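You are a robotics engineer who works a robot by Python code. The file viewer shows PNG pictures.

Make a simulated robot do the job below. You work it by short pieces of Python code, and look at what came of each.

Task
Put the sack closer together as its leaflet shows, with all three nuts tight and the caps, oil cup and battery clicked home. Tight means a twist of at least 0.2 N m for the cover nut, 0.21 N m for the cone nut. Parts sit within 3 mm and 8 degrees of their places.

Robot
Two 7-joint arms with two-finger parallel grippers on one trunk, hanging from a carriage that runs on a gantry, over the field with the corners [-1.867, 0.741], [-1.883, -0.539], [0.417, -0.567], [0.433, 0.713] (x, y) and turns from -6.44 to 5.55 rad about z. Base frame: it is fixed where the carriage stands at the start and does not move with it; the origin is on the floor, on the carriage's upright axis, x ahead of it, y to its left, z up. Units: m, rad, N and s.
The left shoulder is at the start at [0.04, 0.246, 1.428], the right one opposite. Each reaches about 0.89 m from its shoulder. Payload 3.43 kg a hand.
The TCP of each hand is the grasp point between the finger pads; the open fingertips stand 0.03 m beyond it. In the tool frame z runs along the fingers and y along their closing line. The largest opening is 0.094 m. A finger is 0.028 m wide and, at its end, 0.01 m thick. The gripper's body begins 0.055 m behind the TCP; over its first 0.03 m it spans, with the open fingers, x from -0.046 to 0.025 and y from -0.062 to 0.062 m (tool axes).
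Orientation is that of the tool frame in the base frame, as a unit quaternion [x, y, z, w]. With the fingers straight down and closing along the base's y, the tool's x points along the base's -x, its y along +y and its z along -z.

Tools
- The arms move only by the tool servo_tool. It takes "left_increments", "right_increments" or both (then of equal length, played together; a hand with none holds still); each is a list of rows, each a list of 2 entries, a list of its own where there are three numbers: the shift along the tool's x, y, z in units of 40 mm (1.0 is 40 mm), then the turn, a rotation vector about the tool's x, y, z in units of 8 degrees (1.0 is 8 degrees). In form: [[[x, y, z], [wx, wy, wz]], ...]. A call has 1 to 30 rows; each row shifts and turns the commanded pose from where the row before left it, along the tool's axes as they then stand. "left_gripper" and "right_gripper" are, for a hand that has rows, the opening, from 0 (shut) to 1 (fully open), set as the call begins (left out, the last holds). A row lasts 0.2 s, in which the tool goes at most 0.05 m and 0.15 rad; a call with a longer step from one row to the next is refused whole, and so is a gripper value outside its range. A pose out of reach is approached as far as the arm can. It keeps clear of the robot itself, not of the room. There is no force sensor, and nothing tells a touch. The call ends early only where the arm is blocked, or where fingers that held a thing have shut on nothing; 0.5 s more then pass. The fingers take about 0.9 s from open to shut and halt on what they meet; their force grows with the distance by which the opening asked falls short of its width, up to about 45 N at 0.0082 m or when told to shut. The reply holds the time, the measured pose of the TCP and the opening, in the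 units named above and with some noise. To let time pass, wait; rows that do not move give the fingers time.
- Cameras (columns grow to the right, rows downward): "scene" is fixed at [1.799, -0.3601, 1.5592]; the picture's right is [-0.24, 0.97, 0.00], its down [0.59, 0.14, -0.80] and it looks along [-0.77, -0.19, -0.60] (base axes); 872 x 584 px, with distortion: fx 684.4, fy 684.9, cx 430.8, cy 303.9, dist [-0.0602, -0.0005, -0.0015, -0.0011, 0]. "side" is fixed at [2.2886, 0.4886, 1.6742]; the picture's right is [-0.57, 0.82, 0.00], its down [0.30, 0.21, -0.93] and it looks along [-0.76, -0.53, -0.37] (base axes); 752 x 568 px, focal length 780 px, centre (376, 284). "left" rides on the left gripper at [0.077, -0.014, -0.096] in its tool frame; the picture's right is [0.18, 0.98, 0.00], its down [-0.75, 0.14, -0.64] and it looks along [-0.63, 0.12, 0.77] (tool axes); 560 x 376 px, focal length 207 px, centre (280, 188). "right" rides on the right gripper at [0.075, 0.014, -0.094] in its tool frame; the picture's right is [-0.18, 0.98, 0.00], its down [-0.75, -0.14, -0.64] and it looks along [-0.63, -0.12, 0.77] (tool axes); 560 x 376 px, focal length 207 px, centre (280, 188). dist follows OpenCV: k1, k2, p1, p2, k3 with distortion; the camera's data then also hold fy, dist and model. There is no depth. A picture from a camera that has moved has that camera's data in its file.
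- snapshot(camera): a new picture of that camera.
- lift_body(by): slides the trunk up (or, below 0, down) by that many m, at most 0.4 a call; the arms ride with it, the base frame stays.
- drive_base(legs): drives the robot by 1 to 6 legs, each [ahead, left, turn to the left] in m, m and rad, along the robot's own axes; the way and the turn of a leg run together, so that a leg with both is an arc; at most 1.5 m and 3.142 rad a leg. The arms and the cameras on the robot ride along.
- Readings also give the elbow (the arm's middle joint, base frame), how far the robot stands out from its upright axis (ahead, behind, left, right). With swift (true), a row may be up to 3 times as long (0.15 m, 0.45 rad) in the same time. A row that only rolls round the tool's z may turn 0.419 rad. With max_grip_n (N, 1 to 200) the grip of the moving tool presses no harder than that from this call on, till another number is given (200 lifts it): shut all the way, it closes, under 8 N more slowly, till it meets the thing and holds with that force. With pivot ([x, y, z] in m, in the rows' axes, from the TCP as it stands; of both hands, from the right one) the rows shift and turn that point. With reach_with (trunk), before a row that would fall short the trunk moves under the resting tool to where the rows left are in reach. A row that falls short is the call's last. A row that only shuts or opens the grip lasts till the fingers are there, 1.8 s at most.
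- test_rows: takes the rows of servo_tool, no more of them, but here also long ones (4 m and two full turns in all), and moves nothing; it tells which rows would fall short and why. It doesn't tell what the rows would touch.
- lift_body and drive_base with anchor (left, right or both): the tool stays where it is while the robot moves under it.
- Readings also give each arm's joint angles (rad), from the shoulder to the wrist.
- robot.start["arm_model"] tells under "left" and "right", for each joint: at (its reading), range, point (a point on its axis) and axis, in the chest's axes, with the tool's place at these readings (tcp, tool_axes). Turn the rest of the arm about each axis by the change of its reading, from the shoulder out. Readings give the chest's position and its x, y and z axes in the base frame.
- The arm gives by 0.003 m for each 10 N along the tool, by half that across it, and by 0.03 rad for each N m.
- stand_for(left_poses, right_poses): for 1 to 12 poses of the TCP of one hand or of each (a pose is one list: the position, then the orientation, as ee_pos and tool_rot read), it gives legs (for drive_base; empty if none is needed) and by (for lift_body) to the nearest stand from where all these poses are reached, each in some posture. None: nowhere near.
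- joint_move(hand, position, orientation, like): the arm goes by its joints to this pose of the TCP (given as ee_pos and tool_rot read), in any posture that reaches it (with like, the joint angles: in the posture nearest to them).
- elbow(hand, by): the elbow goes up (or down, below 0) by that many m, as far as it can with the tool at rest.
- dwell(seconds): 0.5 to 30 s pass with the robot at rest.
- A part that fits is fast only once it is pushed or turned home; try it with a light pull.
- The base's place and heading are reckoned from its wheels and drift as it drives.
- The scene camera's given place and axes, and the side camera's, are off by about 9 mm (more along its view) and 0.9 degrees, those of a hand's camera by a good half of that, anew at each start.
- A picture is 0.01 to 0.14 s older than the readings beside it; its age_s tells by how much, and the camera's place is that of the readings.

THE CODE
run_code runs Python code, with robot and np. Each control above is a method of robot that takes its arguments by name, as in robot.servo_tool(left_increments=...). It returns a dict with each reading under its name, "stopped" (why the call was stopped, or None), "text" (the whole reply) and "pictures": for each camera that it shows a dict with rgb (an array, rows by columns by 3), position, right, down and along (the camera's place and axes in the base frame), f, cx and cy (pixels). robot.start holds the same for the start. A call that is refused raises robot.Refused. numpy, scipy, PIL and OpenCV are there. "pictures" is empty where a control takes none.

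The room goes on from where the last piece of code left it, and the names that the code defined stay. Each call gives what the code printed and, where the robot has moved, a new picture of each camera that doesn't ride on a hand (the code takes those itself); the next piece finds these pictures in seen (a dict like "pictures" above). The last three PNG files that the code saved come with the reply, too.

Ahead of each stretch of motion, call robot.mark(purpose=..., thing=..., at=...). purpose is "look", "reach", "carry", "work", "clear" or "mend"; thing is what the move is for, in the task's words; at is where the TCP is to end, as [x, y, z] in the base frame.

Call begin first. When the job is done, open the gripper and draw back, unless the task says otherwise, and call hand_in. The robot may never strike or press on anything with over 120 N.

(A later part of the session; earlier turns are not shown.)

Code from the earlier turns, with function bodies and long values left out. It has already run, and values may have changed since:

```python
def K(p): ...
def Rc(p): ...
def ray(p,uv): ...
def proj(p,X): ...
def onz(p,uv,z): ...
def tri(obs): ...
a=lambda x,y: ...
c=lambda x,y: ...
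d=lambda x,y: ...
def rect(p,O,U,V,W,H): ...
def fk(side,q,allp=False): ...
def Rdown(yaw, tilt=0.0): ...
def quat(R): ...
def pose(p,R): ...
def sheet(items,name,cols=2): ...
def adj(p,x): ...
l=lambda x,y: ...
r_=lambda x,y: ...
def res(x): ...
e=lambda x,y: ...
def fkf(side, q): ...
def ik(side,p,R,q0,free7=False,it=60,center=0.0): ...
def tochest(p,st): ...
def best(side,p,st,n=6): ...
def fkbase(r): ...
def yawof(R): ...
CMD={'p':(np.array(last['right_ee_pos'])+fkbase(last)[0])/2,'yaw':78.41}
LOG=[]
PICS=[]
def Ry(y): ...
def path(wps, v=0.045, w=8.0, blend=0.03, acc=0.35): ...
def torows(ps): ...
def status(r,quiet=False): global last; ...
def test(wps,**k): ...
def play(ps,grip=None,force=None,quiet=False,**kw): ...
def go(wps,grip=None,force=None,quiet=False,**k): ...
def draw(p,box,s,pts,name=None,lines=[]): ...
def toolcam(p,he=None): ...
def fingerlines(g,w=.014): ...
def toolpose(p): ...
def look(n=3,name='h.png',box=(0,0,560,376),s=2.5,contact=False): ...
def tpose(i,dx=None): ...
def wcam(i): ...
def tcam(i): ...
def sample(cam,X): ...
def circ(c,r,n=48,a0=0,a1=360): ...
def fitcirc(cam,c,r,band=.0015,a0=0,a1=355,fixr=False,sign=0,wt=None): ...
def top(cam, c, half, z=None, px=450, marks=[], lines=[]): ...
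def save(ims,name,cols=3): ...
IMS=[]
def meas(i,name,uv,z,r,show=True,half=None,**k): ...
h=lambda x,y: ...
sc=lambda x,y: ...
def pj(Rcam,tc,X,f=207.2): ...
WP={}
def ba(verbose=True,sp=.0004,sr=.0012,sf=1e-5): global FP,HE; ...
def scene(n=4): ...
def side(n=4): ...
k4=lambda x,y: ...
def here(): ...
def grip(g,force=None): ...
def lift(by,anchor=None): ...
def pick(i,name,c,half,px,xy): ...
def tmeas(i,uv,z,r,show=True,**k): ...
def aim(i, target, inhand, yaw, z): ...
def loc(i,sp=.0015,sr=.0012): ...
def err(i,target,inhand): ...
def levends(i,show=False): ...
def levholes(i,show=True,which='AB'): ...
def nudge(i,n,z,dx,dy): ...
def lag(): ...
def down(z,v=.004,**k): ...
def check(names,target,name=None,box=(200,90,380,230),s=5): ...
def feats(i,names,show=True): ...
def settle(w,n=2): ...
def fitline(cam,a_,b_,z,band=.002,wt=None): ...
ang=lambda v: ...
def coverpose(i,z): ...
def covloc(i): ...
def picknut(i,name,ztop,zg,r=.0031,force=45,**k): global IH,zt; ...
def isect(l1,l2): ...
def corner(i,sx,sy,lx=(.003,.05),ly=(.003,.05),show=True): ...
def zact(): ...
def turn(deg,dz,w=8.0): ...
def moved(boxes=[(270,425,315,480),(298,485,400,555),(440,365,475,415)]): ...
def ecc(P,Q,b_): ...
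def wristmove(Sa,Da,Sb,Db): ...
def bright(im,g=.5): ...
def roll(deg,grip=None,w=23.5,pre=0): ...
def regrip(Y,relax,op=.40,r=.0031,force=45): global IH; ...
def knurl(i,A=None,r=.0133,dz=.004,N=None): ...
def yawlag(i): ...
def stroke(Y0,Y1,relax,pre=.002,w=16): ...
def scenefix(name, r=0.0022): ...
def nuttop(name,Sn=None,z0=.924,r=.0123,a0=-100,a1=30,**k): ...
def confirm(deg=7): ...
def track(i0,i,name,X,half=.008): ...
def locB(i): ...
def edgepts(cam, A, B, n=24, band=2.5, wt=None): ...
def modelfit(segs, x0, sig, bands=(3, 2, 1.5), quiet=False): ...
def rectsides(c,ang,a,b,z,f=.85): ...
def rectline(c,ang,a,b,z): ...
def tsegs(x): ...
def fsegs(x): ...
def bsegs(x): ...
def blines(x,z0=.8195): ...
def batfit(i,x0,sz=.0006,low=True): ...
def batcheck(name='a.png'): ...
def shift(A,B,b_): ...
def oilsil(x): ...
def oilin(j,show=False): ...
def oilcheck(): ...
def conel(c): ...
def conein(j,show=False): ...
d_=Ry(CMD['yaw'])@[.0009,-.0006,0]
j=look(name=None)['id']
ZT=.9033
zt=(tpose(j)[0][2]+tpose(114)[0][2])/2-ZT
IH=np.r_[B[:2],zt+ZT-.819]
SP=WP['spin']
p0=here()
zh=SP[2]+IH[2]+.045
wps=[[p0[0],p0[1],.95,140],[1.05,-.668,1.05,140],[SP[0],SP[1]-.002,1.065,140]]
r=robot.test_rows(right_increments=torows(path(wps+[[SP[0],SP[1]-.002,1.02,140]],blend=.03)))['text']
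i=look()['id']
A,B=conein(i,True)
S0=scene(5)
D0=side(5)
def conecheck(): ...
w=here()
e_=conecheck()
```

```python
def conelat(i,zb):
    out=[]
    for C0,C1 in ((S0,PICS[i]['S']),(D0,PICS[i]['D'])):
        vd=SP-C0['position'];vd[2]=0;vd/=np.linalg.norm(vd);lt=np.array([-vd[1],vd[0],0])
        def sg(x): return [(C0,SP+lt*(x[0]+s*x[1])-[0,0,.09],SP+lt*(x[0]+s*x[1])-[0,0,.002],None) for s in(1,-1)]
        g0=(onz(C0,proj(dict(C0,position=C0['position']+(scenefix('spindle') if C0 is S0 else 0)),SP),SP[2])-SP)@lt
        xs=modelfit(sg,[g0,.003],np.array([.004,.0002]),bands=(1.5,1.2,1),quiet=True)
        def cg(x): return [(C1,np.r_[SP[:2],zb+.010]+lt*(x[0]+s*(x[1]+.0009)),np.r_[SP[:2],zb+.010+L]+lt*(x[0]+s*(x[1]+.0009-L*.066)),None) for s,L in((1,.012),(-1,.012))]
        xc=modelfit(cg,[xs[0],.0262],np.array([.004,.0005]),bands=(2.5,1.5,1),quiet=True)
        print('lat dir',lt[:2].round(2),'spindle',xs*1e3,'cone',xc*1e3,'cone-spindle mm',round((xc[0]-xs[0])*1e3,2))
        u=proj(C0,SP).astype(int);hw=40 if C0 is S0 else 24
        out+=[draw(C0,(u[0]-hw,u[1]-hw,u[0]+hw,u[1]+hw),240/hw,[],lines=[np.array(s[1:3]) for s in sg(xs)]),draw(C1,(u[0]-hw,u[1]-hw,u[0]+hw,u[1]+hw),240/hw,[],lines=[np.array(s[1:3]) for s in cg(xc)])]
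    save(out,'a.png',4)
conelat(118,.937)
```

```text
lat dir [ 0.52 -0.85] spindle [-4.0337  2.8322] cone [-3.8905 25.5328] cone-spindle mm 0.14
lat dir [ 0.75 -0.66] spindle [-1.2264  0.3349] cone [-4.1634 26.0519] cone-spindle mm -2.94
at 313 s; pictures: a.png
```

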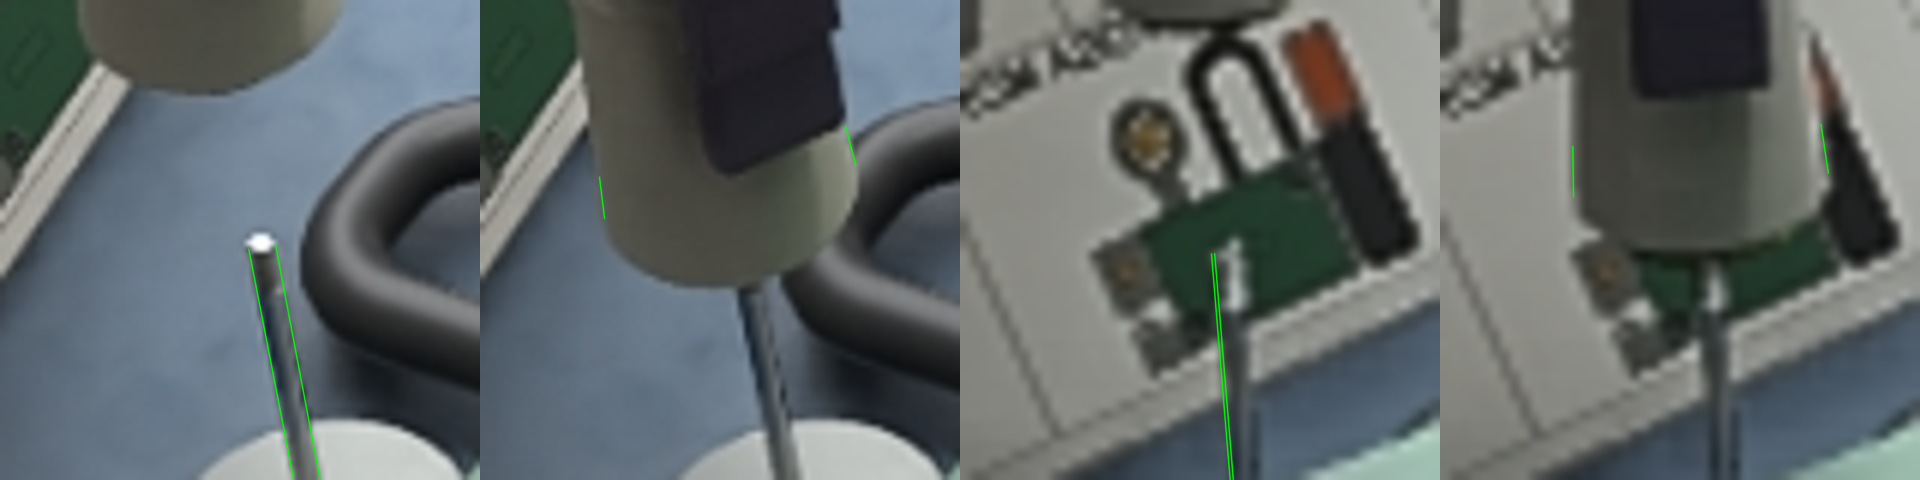

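```python
IH[0]+=.0010
w=here(); go([[w[0]+.0007,w[1]+.0004,1.0085,140],[w[0]+.0007,w[1]+.0004,1.001,140]],v=.003,blend=.001); e_=conecheck(); moved()
```

```text
t 314.4 cmd [ 1.2491 -0.6941  1.001 ] 140.0 meas-cmd mm [-4.2  3.   2.5] fk [-2.7  3.7  3.9] rot deg [-0.04 -0.11 -0.24] grip 0.0475 
   q [-0.291, 1.719, -1.417, 1.028, 0.18, 0.675, 0.635] chest z 1.4358 stopped None
   !! ["right joints allow a turn about the tool's z of: [2.618, -4.014]"]
pic 119
119 plate [ 1.2472 -0.691   0.8377] r 35.40 e 0.13
119 in hand [ 0.38 -0.18 -6.87] r 3.80 e 0.07
in-hand point at [ 1.2471 -0.6918  0.9268] off target mm [-0.12 -0.77] yaw 139.72
lag 3.2
   machine shift px [array([ 0.18, -0.11], dtype=float32), array([ 0.16, -0.17], dtype=float32), array([ 0.14, -0.01], dtype=float32)]
at 314 s; pictures: scene, side, a.png
```

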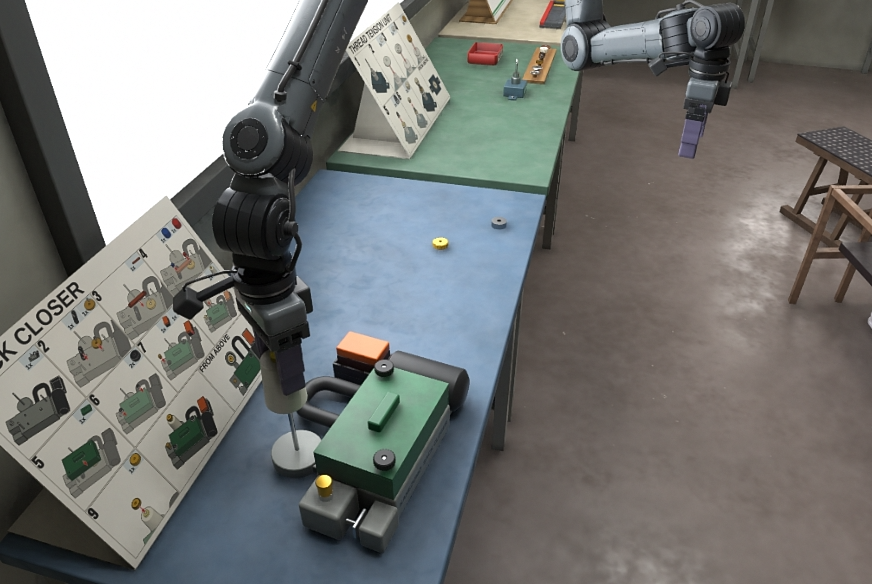

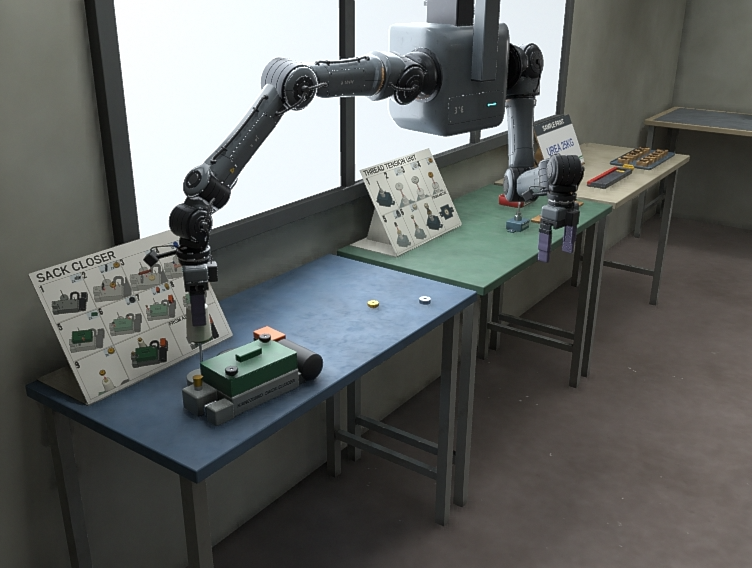

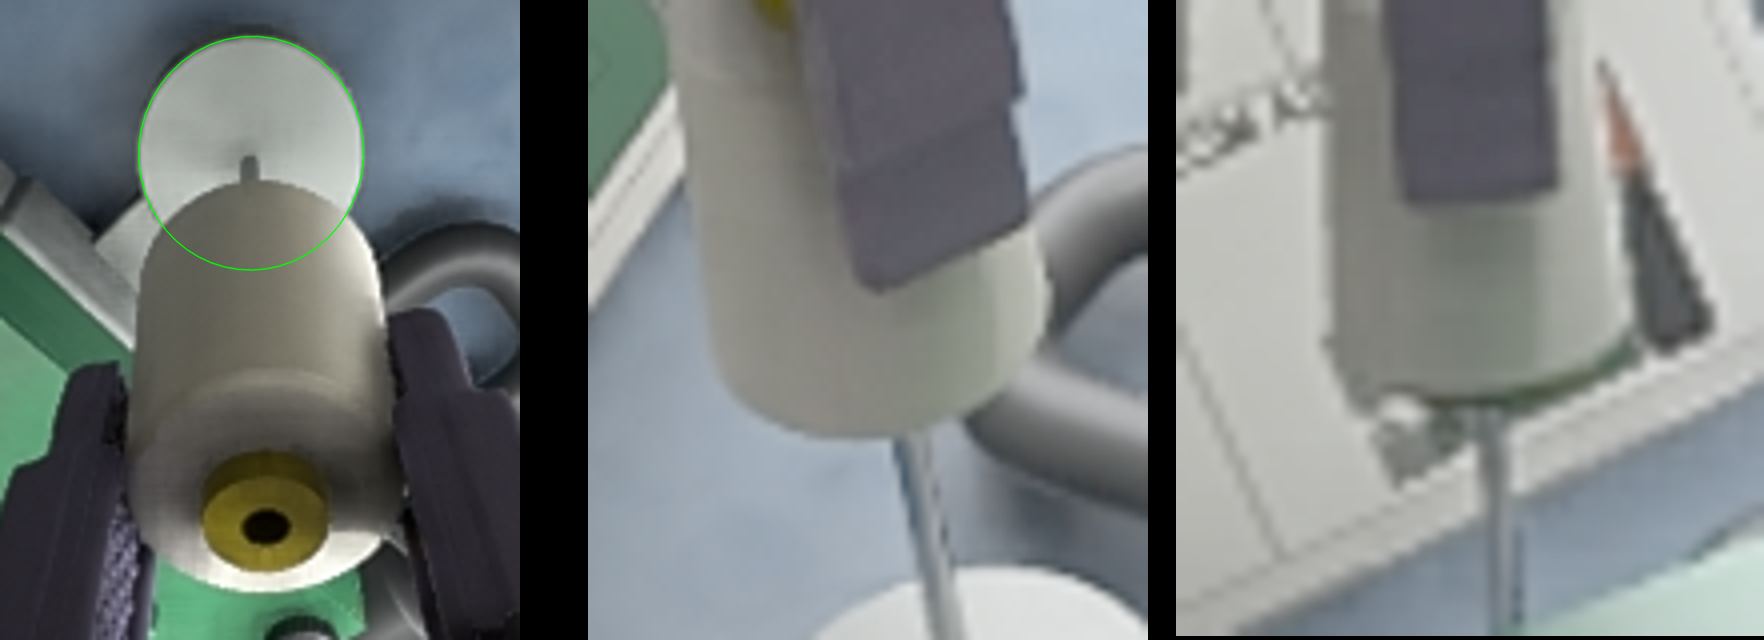

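```python
down(.99,v=.006,grip=0,force=15)
assert lag()<.006
lift(-.07); e_=conecheck(); moved()
```

```text
t 315.5 cmd [ 1.2491 -0.6941  0.99  ] 140.0 meas-cmd mm [-5.1  1.3  3.4] fk [-2.3  1.6  4.2] rot deg [-0.04 -0.11 -0.24] grip 0.0479 
   q [-0.295, 1.688, -1.398, 0.998, 0.155, 0.675, 0.618] chest z 1.4358 stopped None
   !! ["right joints allow a turn about the tool's z of: [2.618, -3.84]"]
t 316.9 cmd [ 1.2491 -0.6941  0.92  ] 140.0 meas-cmd mm [-3.2  2.1  4.7] fk [-2.5  1.4  3.9] rot deg [-0.04 -0.11 -0.24] grip 0.0479 
   q [-0.291, 1.689, -1.4, 1.0, 0.155, 0.675, 0.618] chest z 1.3652 stopped None
pic 120
120 plate [ 1.2471 -0.693   0.8377] r 35.40 e 0.14
120 in hand [ 0.39 -0.18 -6.87] r 3.92 e 0.07
in-hand point at [ 1.2478 -0.6935  0.8469] off target mm [ 0.68 -0.51] yaw 139.76
lag 4.3
   machine shift px [array([9.68, 1.71], dtype=float32), array([ 0.18, -0.13], dtype=float32), array([0.11, 0.01], dtype=float32)]
at 317 s; pictures: scene, side, a.png
```

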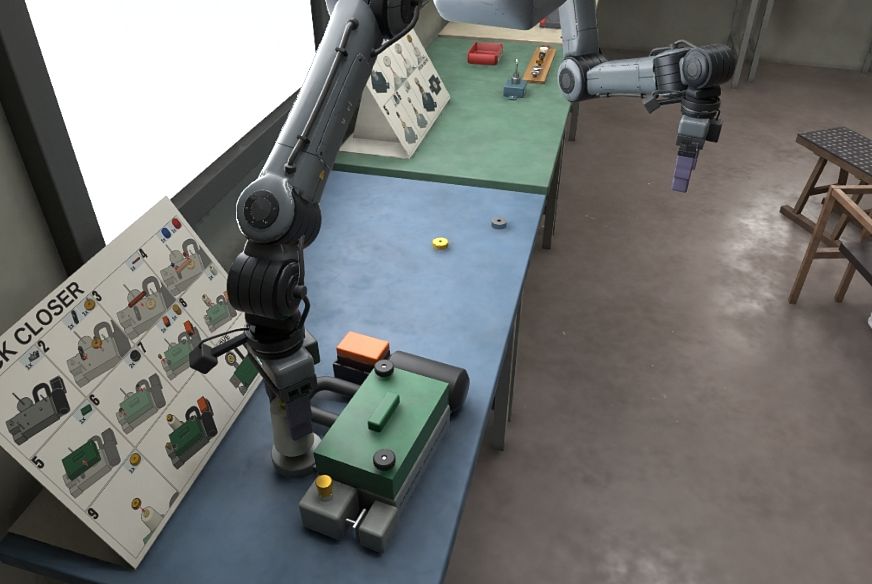

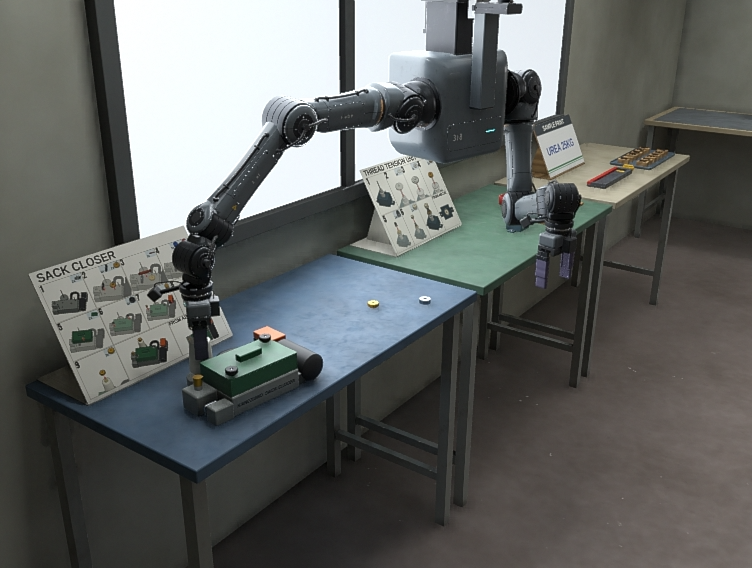

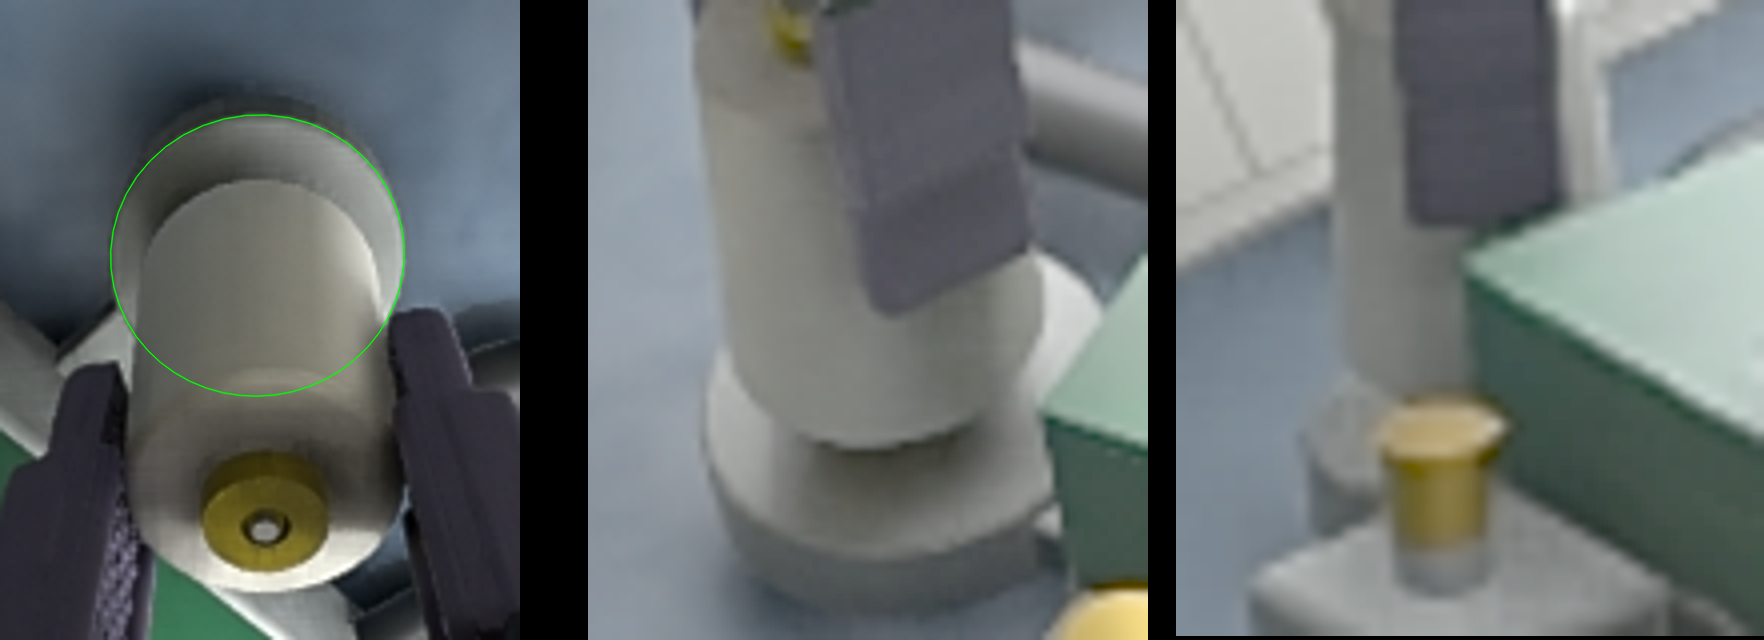

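```python
down(.9095,v=.003); e_=conecheck(); t,R=tpose(len(PICS)-1); assert abs((t+R@IH)[2]-.8377)<.0015
robot.mark(purpose='clear',thing='thread cone',at=[1.247,-.693,.99])
play(np.array([here()]*3),grip=.61,force=45,quiet=True)
lift(.08)
CN=WP['cnut']
robot.mark(purpose='reach',thing='cone nut',at=[float(CN[0]),float(CN[1]),.853])
wps=[[1.0,-.67,.985,160],[CN[0]+.001,CN[1]-.002,.93,185],[CN[0]+.001,CN[1]-.002,.876,185]]
r=robot.test_rows(right_increments=torows(path(wps,blend=.04)))['text']; print(r); assert r.startswith('every')
go(wps,grip=.52,blend=.04)
i=look()['id']; IMS.clear(); meas(i,'cnut',CN,CN[2],.0031,sign=1,band=.003); meas(i,None,CN,CN[2],.015,wt=[-1,0,1],band=.003)
Sn=scene(4);Dn=side(4);u=proj(Sn,SP-[0,0,.04]).astype(int);v=proj(Dn,SP-[0,0,.04]).astype(int)
save([np.vstack(IMS),bright(draw(Sn,(u[0]-50,u[1]-50,u[0]+50,u[1]+50),6,[])),bright(draw(Dn,(v[0]-30,v[1]-30,v[0]+30,v[1]+30),10,[]))],'a.png')
```

```text
t 318.3 cmd [ 1.2491 -0.6941  0.9095] 140.0 meas-cmd mm [-3.   1.9  6.5] fk [-3.3  1.1  5.6] rot deg [ 0.07 -0.15 -0.24] grip 0.0479 
   q [-0.291, 1.663, -1.386, 0.976, 0.138, 0.679, 0.604] chest z 1.3653 stopped None
   !! ["right joints allow a turn about the tool's z of: [2.443, -3.84]"]
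pic 121
121 plate [ 1.2469 -0.6931  0.8377] r 35.40 e 0.13
121 in hand [ 0.3  -0.27 -6.87] r 3.98 e 0.11
in-hand point at [ 1.2473 -0.6936  0.8381] off target mm [ 0.44 -0.56] yaw 139.73
lag 6.0
   !! ["right joints allow a turn about the tool's z of: [2.443, -3.84]"]
t 321.3 cmd [ 1.2491 -0.6941  0.9895] 140.0 meas-cmd mm [-3.4  2.   3.4] fk [-3.2  1.4  3. ] rot deg [ 0.    0.   -0.24] grip 0.0579 
   q [-0.304, 1.655, -1.372, 0.965, 0.136, 0.682, 0.602] chest z 1.445 stopped None
every row is in reach
t 325.0 cmd [ 0.6767 -0.6315  0.876 ] 185.0 meas-cmd mm [-3.8  3.8  4.6] fk [-2.6  4.4  3.4] rot deg [-0.    0.11 -0.19] grip 0.0488 
   q [-0.38, 1.166, -1.407, 2.171, 0.398, -0.946, -0.681] chest z 1.445 stopped None
   !! ["right joints allow a turn about the tool's z of: [4.189, -2.443]"]
pic 122
122 cnut [ 0.6753 -0.6285  0.8318] r 3.08 e 0.07
122 None [ 0.6764 -0.6286  0.8318] r 15.78 e 0.19
at 325 s; pictures: scene, side, h.png, a.png
```

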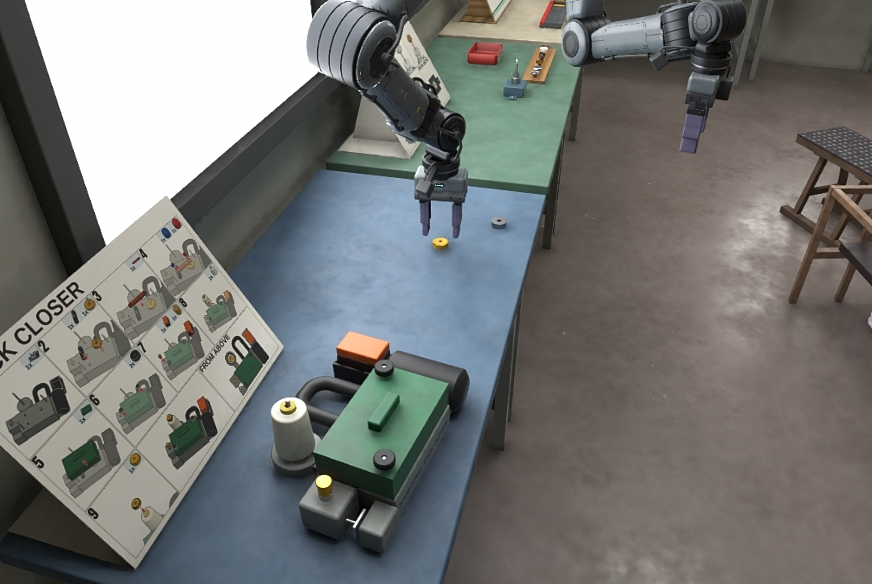

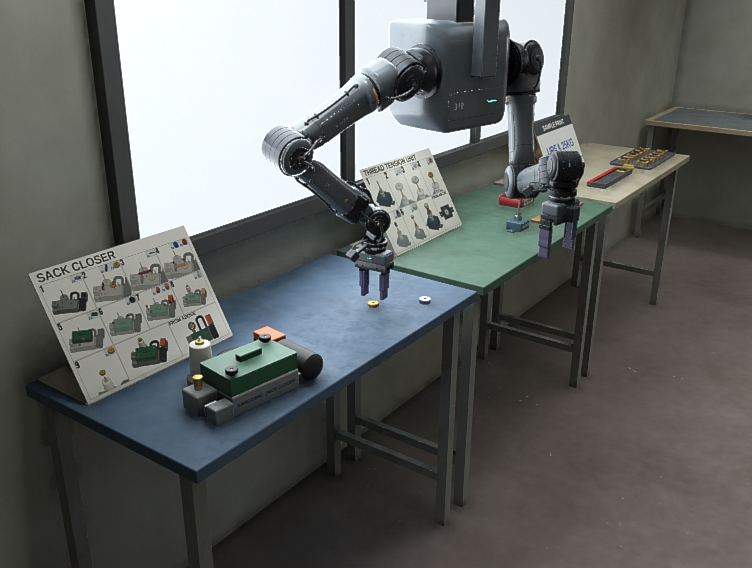

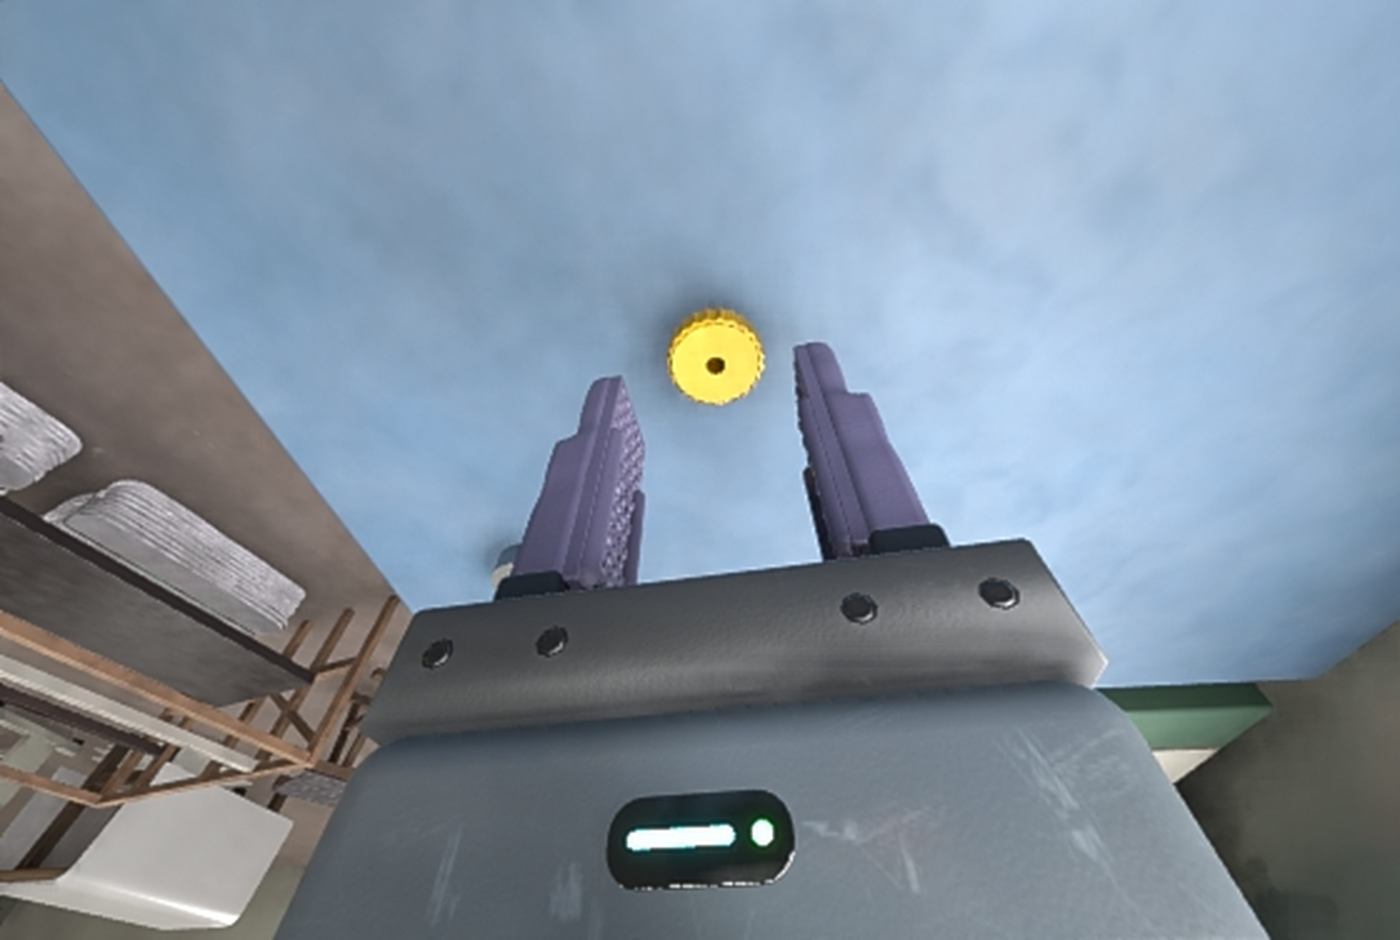

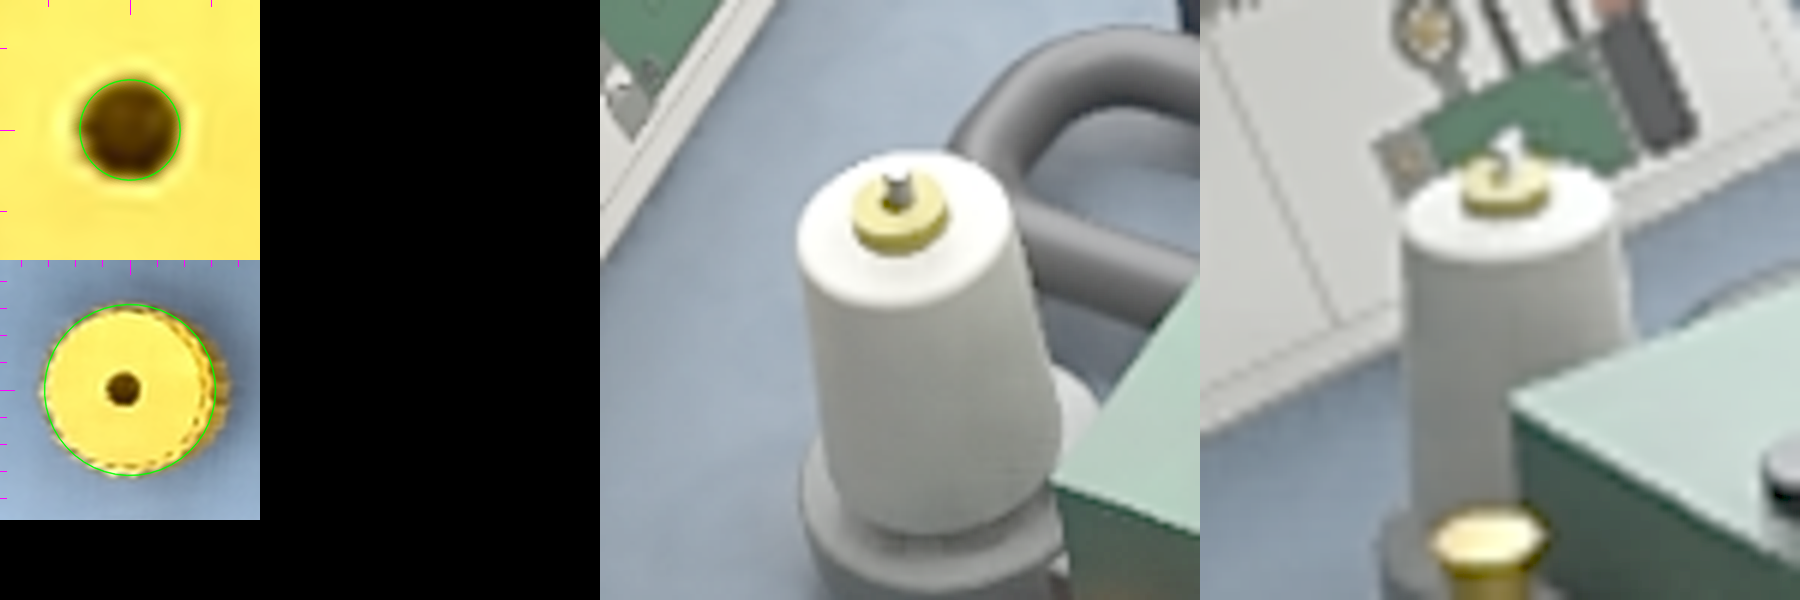

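```python
picknut(122,'cnut',.8318,.8495)
IH=np.r_[IH[:2],IH[2]+.0128]; print(IH,zt); assert .028<LOG[-1]['g']<.034
robot.mark(purpose='carry',thing='cone nut',at=[float(SP[0]),float(SP[1]),.96])
p0=here(); wps=[[p0[0],p0[1],.93,185],[1.08,-.675,1.05,295],[SP[0]+.002,SP[1]-.002,1.07,335]]
r=robot.test_rows(right_increments=torows(path(wps,blend=.04,w=12)))['text']; print(r); assert r.startswith('every')
go(wps,blend=.04,w=12)
lift(-.07)
i=look()['id']; IMS.clear(); tmeas(i,[0,0,0],zt,.0031,band=.002,sign=1); feats(i,['spin']); meas(i,None,SP,.922,.0097,wt=[0,0,1],band=.003); err(i,SP,IH)
save(IMS+[draw(PICS[i],(240,100,320,180),6,[])],'a.png',4)
```

```text
t 326.2 cmd [ 0.6786 -0.6328  0.8495] 185.0 meas-cmd mm [-3.7  3.4  4. ] fk [-2.9  3.3  4. ] rot deg [-0.01  0.23 -0.19] grip 0.0488 
   q [-0.37, 1.122, -1.391, 2.082, 0.339, -0.908, -0.637] chest z 1.4451 stopped None
   !! ["right joints allow a turn about the tool's z of: [4.189, -2.793]"]
pic 123
123 in hand [ 0.79 -0.54 21.68] r 3.07 e 0.05
t 327.9 cmd [ 0.6793 -0.6324  0.8495] 185.0 meas-cmd mm [-3.4  3.7  3.4] fk [-2.9  4.   3.7] rot deg [-0.01  0.23 -0.19] grip 0.0296 
   q [-0.368, 1.124, -1.389, 2.082, 0.333, -0.906, -0.632] chest z 1.445 stopped None
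   !! ["right joints allow a turn about the tool's z of: [4.189, -2.793]"]
pic 124
124 in hand [-0.09  0.   21.46] r 3.07 e 0.06
[-0.0001  0.      0.0343] 0.02146000217726801
every row is in reach
Traceback (most recent call last):
  File "code122", line 6, in <module>
    go(wps,blend=.04,w=12)
    ~~^^^^^^^^^^^^^^^^^^^^
  File "code10", line 57, in go
    return play(path(wps,**k),grip,force,quiet)
  File "code10", line 52, in play
    r=robot.servo_tool(right_increments=torows(part),**kw)
Refused: row 4 steps farther than a row can; nothing moved
at 328 s; pictures: scene, side, a.png
```

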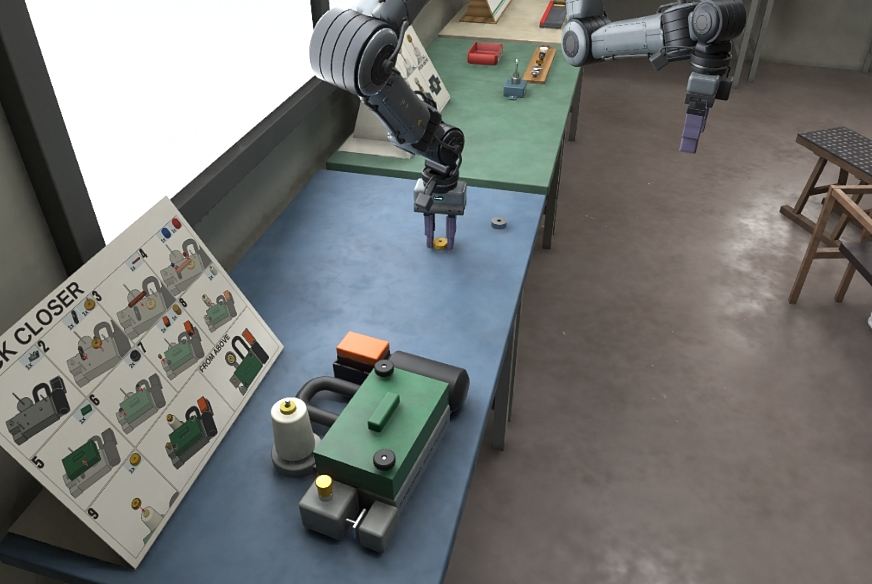

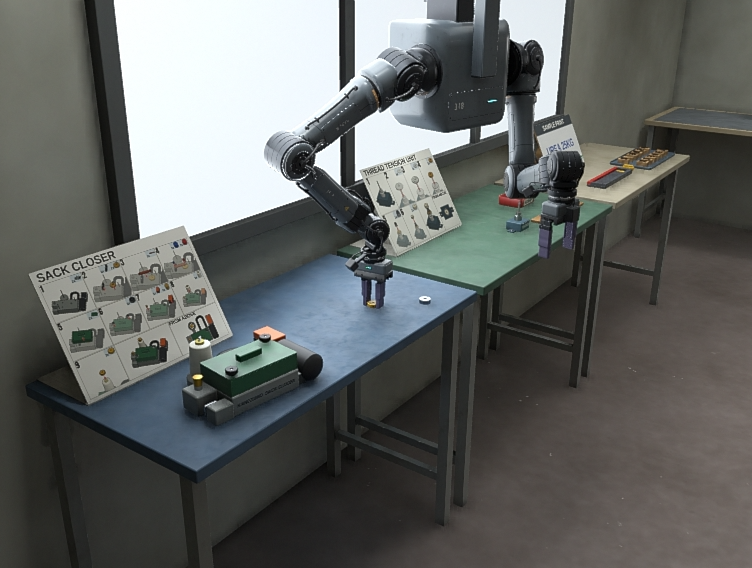

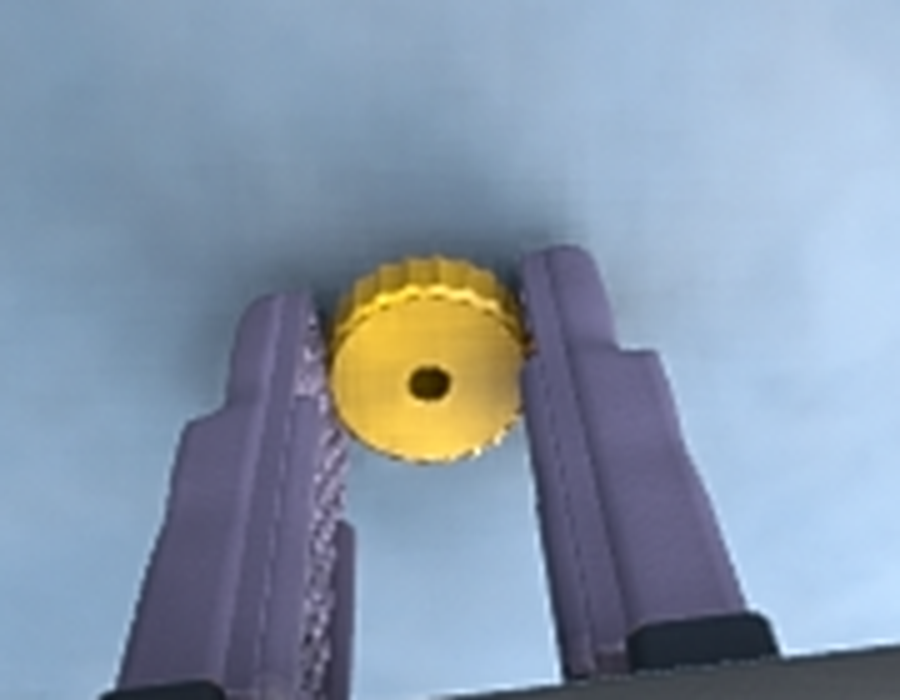

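```python
wps=[[p0[0],p0[1],.93,195],[1.06,-.672,1.012,295],[SP[0]+.002,SP[1]-.002,1.006,335]]
r=robot.test_rows(right_increments=torows(path(wps+[[SP[0]+.002,SP[1]-.002,.95,335]],blend=.04)))['text']; print(r); assert r.startswith('every')
go(wps,blend=.04)
i=look()['id']; IMS.clear(); tmeas(i,[0,0,0],zt,.0031,band=.002,sign=1); feats(i,['spin']); meas(i,None,SP,.922,.0097,wt=[0,0,1],band=.003); err(i,SP,IH)
save(IMS+[draw(PICS[i],(240,100,320,180),6,[])],'a.png',4)
```

```text
every row is in reach
t 332.6 cmd [ 1.2488 -0.695   1.006 ] 335.0 meas-cmd mm [-5.4  2.1  4.5] fk [-4.2  3.2  4.3] rot deg [-0.09  0.14 -0.07] grip 0.0296 
   q [-0.607, 1.714, -1.213, 1.005, 0.323, 0.663, -2.651] chest z 1.4451 stopped None
   !! ["right joints allow a turn about the tool's z of: [6.283, -0.524]"]
pic 125
125 in hand [-0.08  0.04 21.46] r 3.15 e 0.05
125 spin [ 1.2475 -0.6922  0.933 ] r 3.74 e 0.19
125 None [ 1.2472 -0.6925  0.922 ] r 10.74 e 0.22
in-hand point at [ 1.244  -0.6924  0.9761] off target mm [-2.8   0.58] yaw 334.89
at 333 s; pictures: scene, side, h.png, a.png
```

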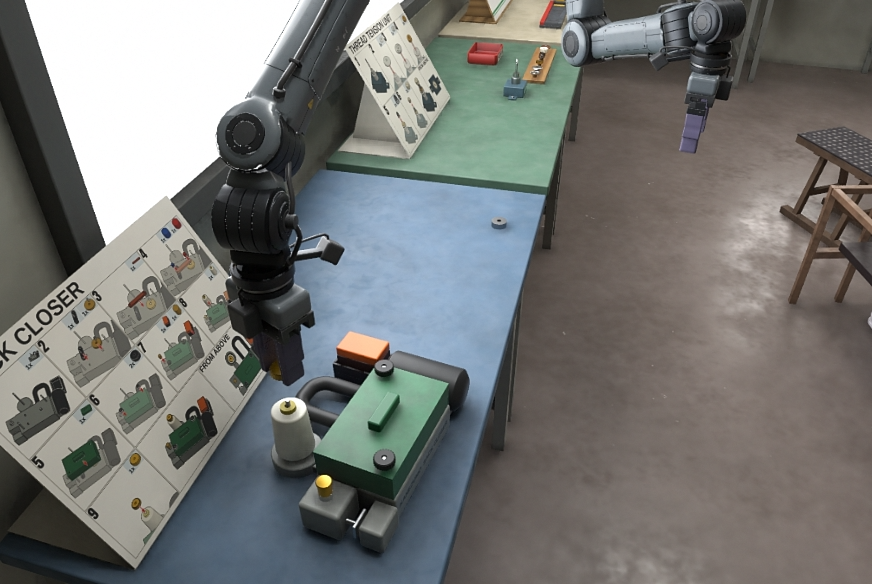

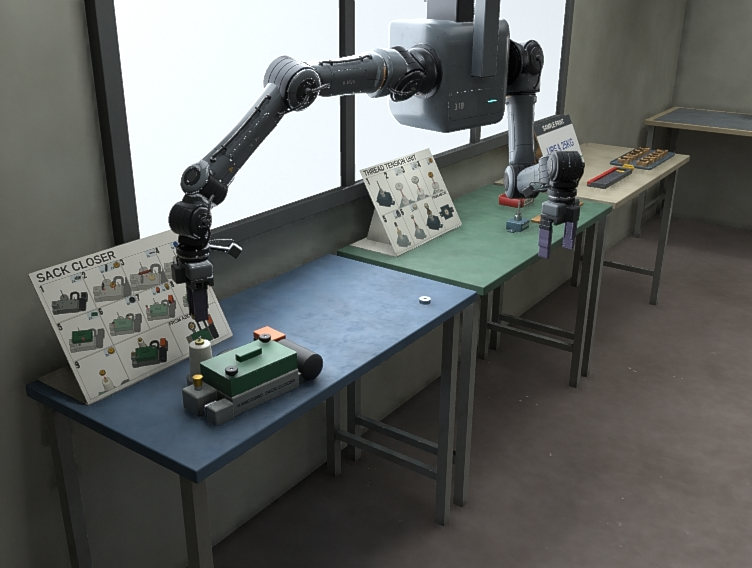

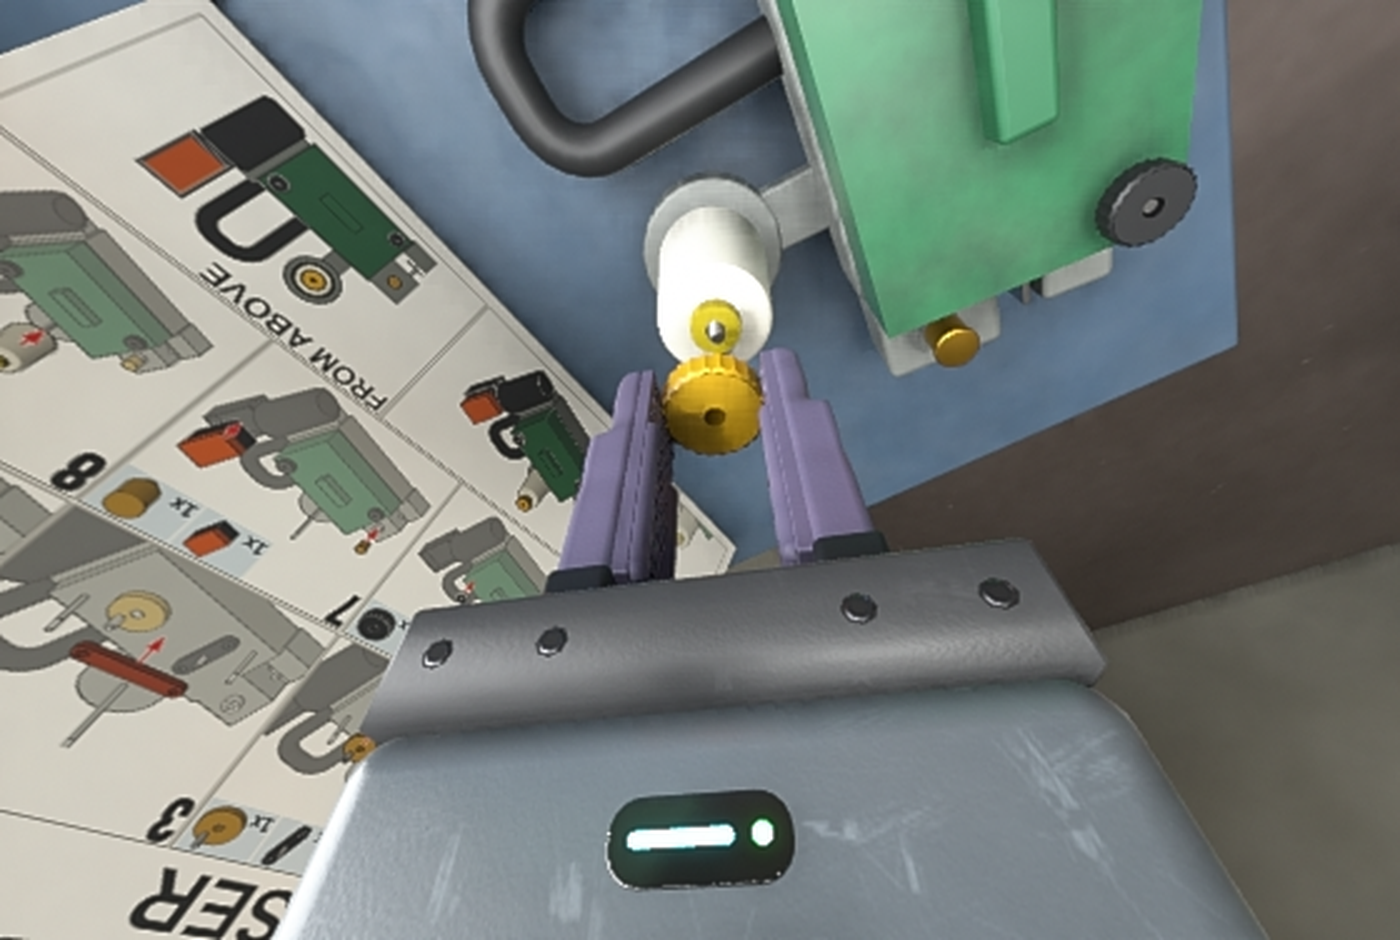

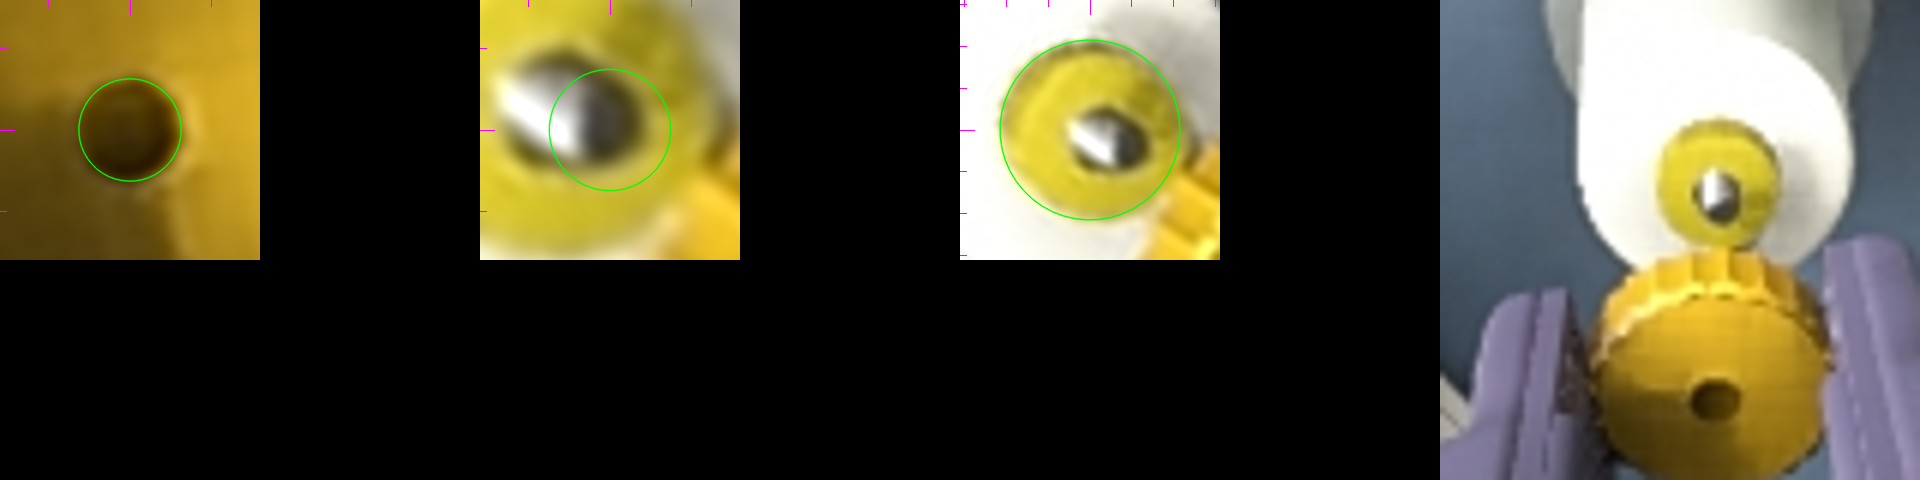

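```python
def refs(i,show=False):
    Y=PICS[i]['log']['yaw']+180
    pl=meas(i,None,WP['plate'],.8377,.0354,band=.003,sign=-1,a0=Y-40,a1=Y+95,fixr=True,show=show)
    cb=meas(i,None,WP['plate'],.8447,.0272,band=.003,sign=-1,a0=Y-40,a1=Y+70,fixr=True,show=show)
    return np.array([pl,cb])[:,:2]
IMS.clear(); R0=refs(125,True); sp0=meas(125,'spin',[1.2467,-.6916,0],.933,.003,sign=1,band=.001,a0=-95,a1=50,fixr=True)
def nutcheck():
    i=look(name=None,contact=True)['id']; d_=(refs(i)-R0); print(d_*1e3); sp=sp0[:2]+d_.mean(0)
    A=tmeas(i,[0,0,0],zt,.0031,band=.002,sign=1,show=False); X=err(i,sp,IH); print('lag %.1f'%(lag()*1e3))
    Sn=scene(4);u=proj(Sn,SP).astype(int);Dn=side(4);v=proj(Dn,SP).astype(int); PICS[i]['S']=Sn;PICS[i]['D']=Dn
    save([draw(PICS[i],(240,100,330,190),6,[]),bright(draw(Sn,(u[0]-30,u[1]-30,u[0]+30,u[1]+30),9,[])),bright(draw(Dn,(v[0]-22,v[1]-22,v[0]+23,v[1]+23),12,[]))],'a.png'); return X[:2]-sp
save(IMS,'b.png')
lift(-.03); e_=nutcheck()
w=here(); go([[w[0]-e_[0],w[1]-e_[1],.9655,335]],v=.005); e_=nutcheck()
```

```text
125 None [ 1.2472 -0.6922  0.8377] r 35.40 e 0.08
125 None [ 1.249  -0.6938  0.8447] r 27.20 e 0.14
125 spin [ 1.2465 -0.6916  0.933 ] r 3.00 e 0.09
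t 333.6 cmd [ 1.2488 -0.695   0.976 ] 335.0 meas-cmd mm [-4.4  2.2  4.5] fk [-5.8  3.   4.2] rot deg [-0.09  0.14 -0.18] grip 0.0296 
   q [-0.599, 1.71, -1.213, 1.002, 0.311, 0.667, -2.658] chest z 1.4162 stopped None
pic 126
126 None [ 1.2452 -0.6932  0.8377] r 35.40 e 0.08
126 None [ 1.2471 -0.6945  0.8447] r 27.20 e 0.12
[[-1.9585 -1.0108]
 [-1.9075 -0.7336]]
126 in hand [-0.02 -0.06 21.46] r 3.13 e 0.06
in-hand point at [ 1.2436 -0.6925  0.9461] off target mm [-0.96 -0.03] yaw 334.76
lag 4.4
t 335.1 cmd [ 1.2497 -0.695   0.9655] 335.0 meas-cmd mm [-4.6  2.9  3.6] fk [-6.8  2.3  4. ] rot deg [-0.09  0.14 -0.18] grip 0.0296 
   q [-0.604, 1.679, -1.173, 0.976, 0.267, 0.672, -2.693] chest z 1.4162 stopped None
   !! ["right joints allow a turn about the tool's z of: [6.109, -0.349]"]
pic 127
127 None [ 1.2458 -0.6929  0.8377] r 35.40 e 0.14
127 None [ 1.2477 -0.6946  0.8447] r 27.20 e 0.15
[[-1.3687 -0.6875]
 [-1.3068 -0.8227]]
127 in hand [-0.02  0.01 21.46] r 3.13 e 0.06
in-hand point at [ 1.244  -0.6924  0.9351] off target mm [-1.19 -0.1 ] yaw 334.76
lag 3.8
at 335 s; pictures: scene, side, b.png, a.png
```

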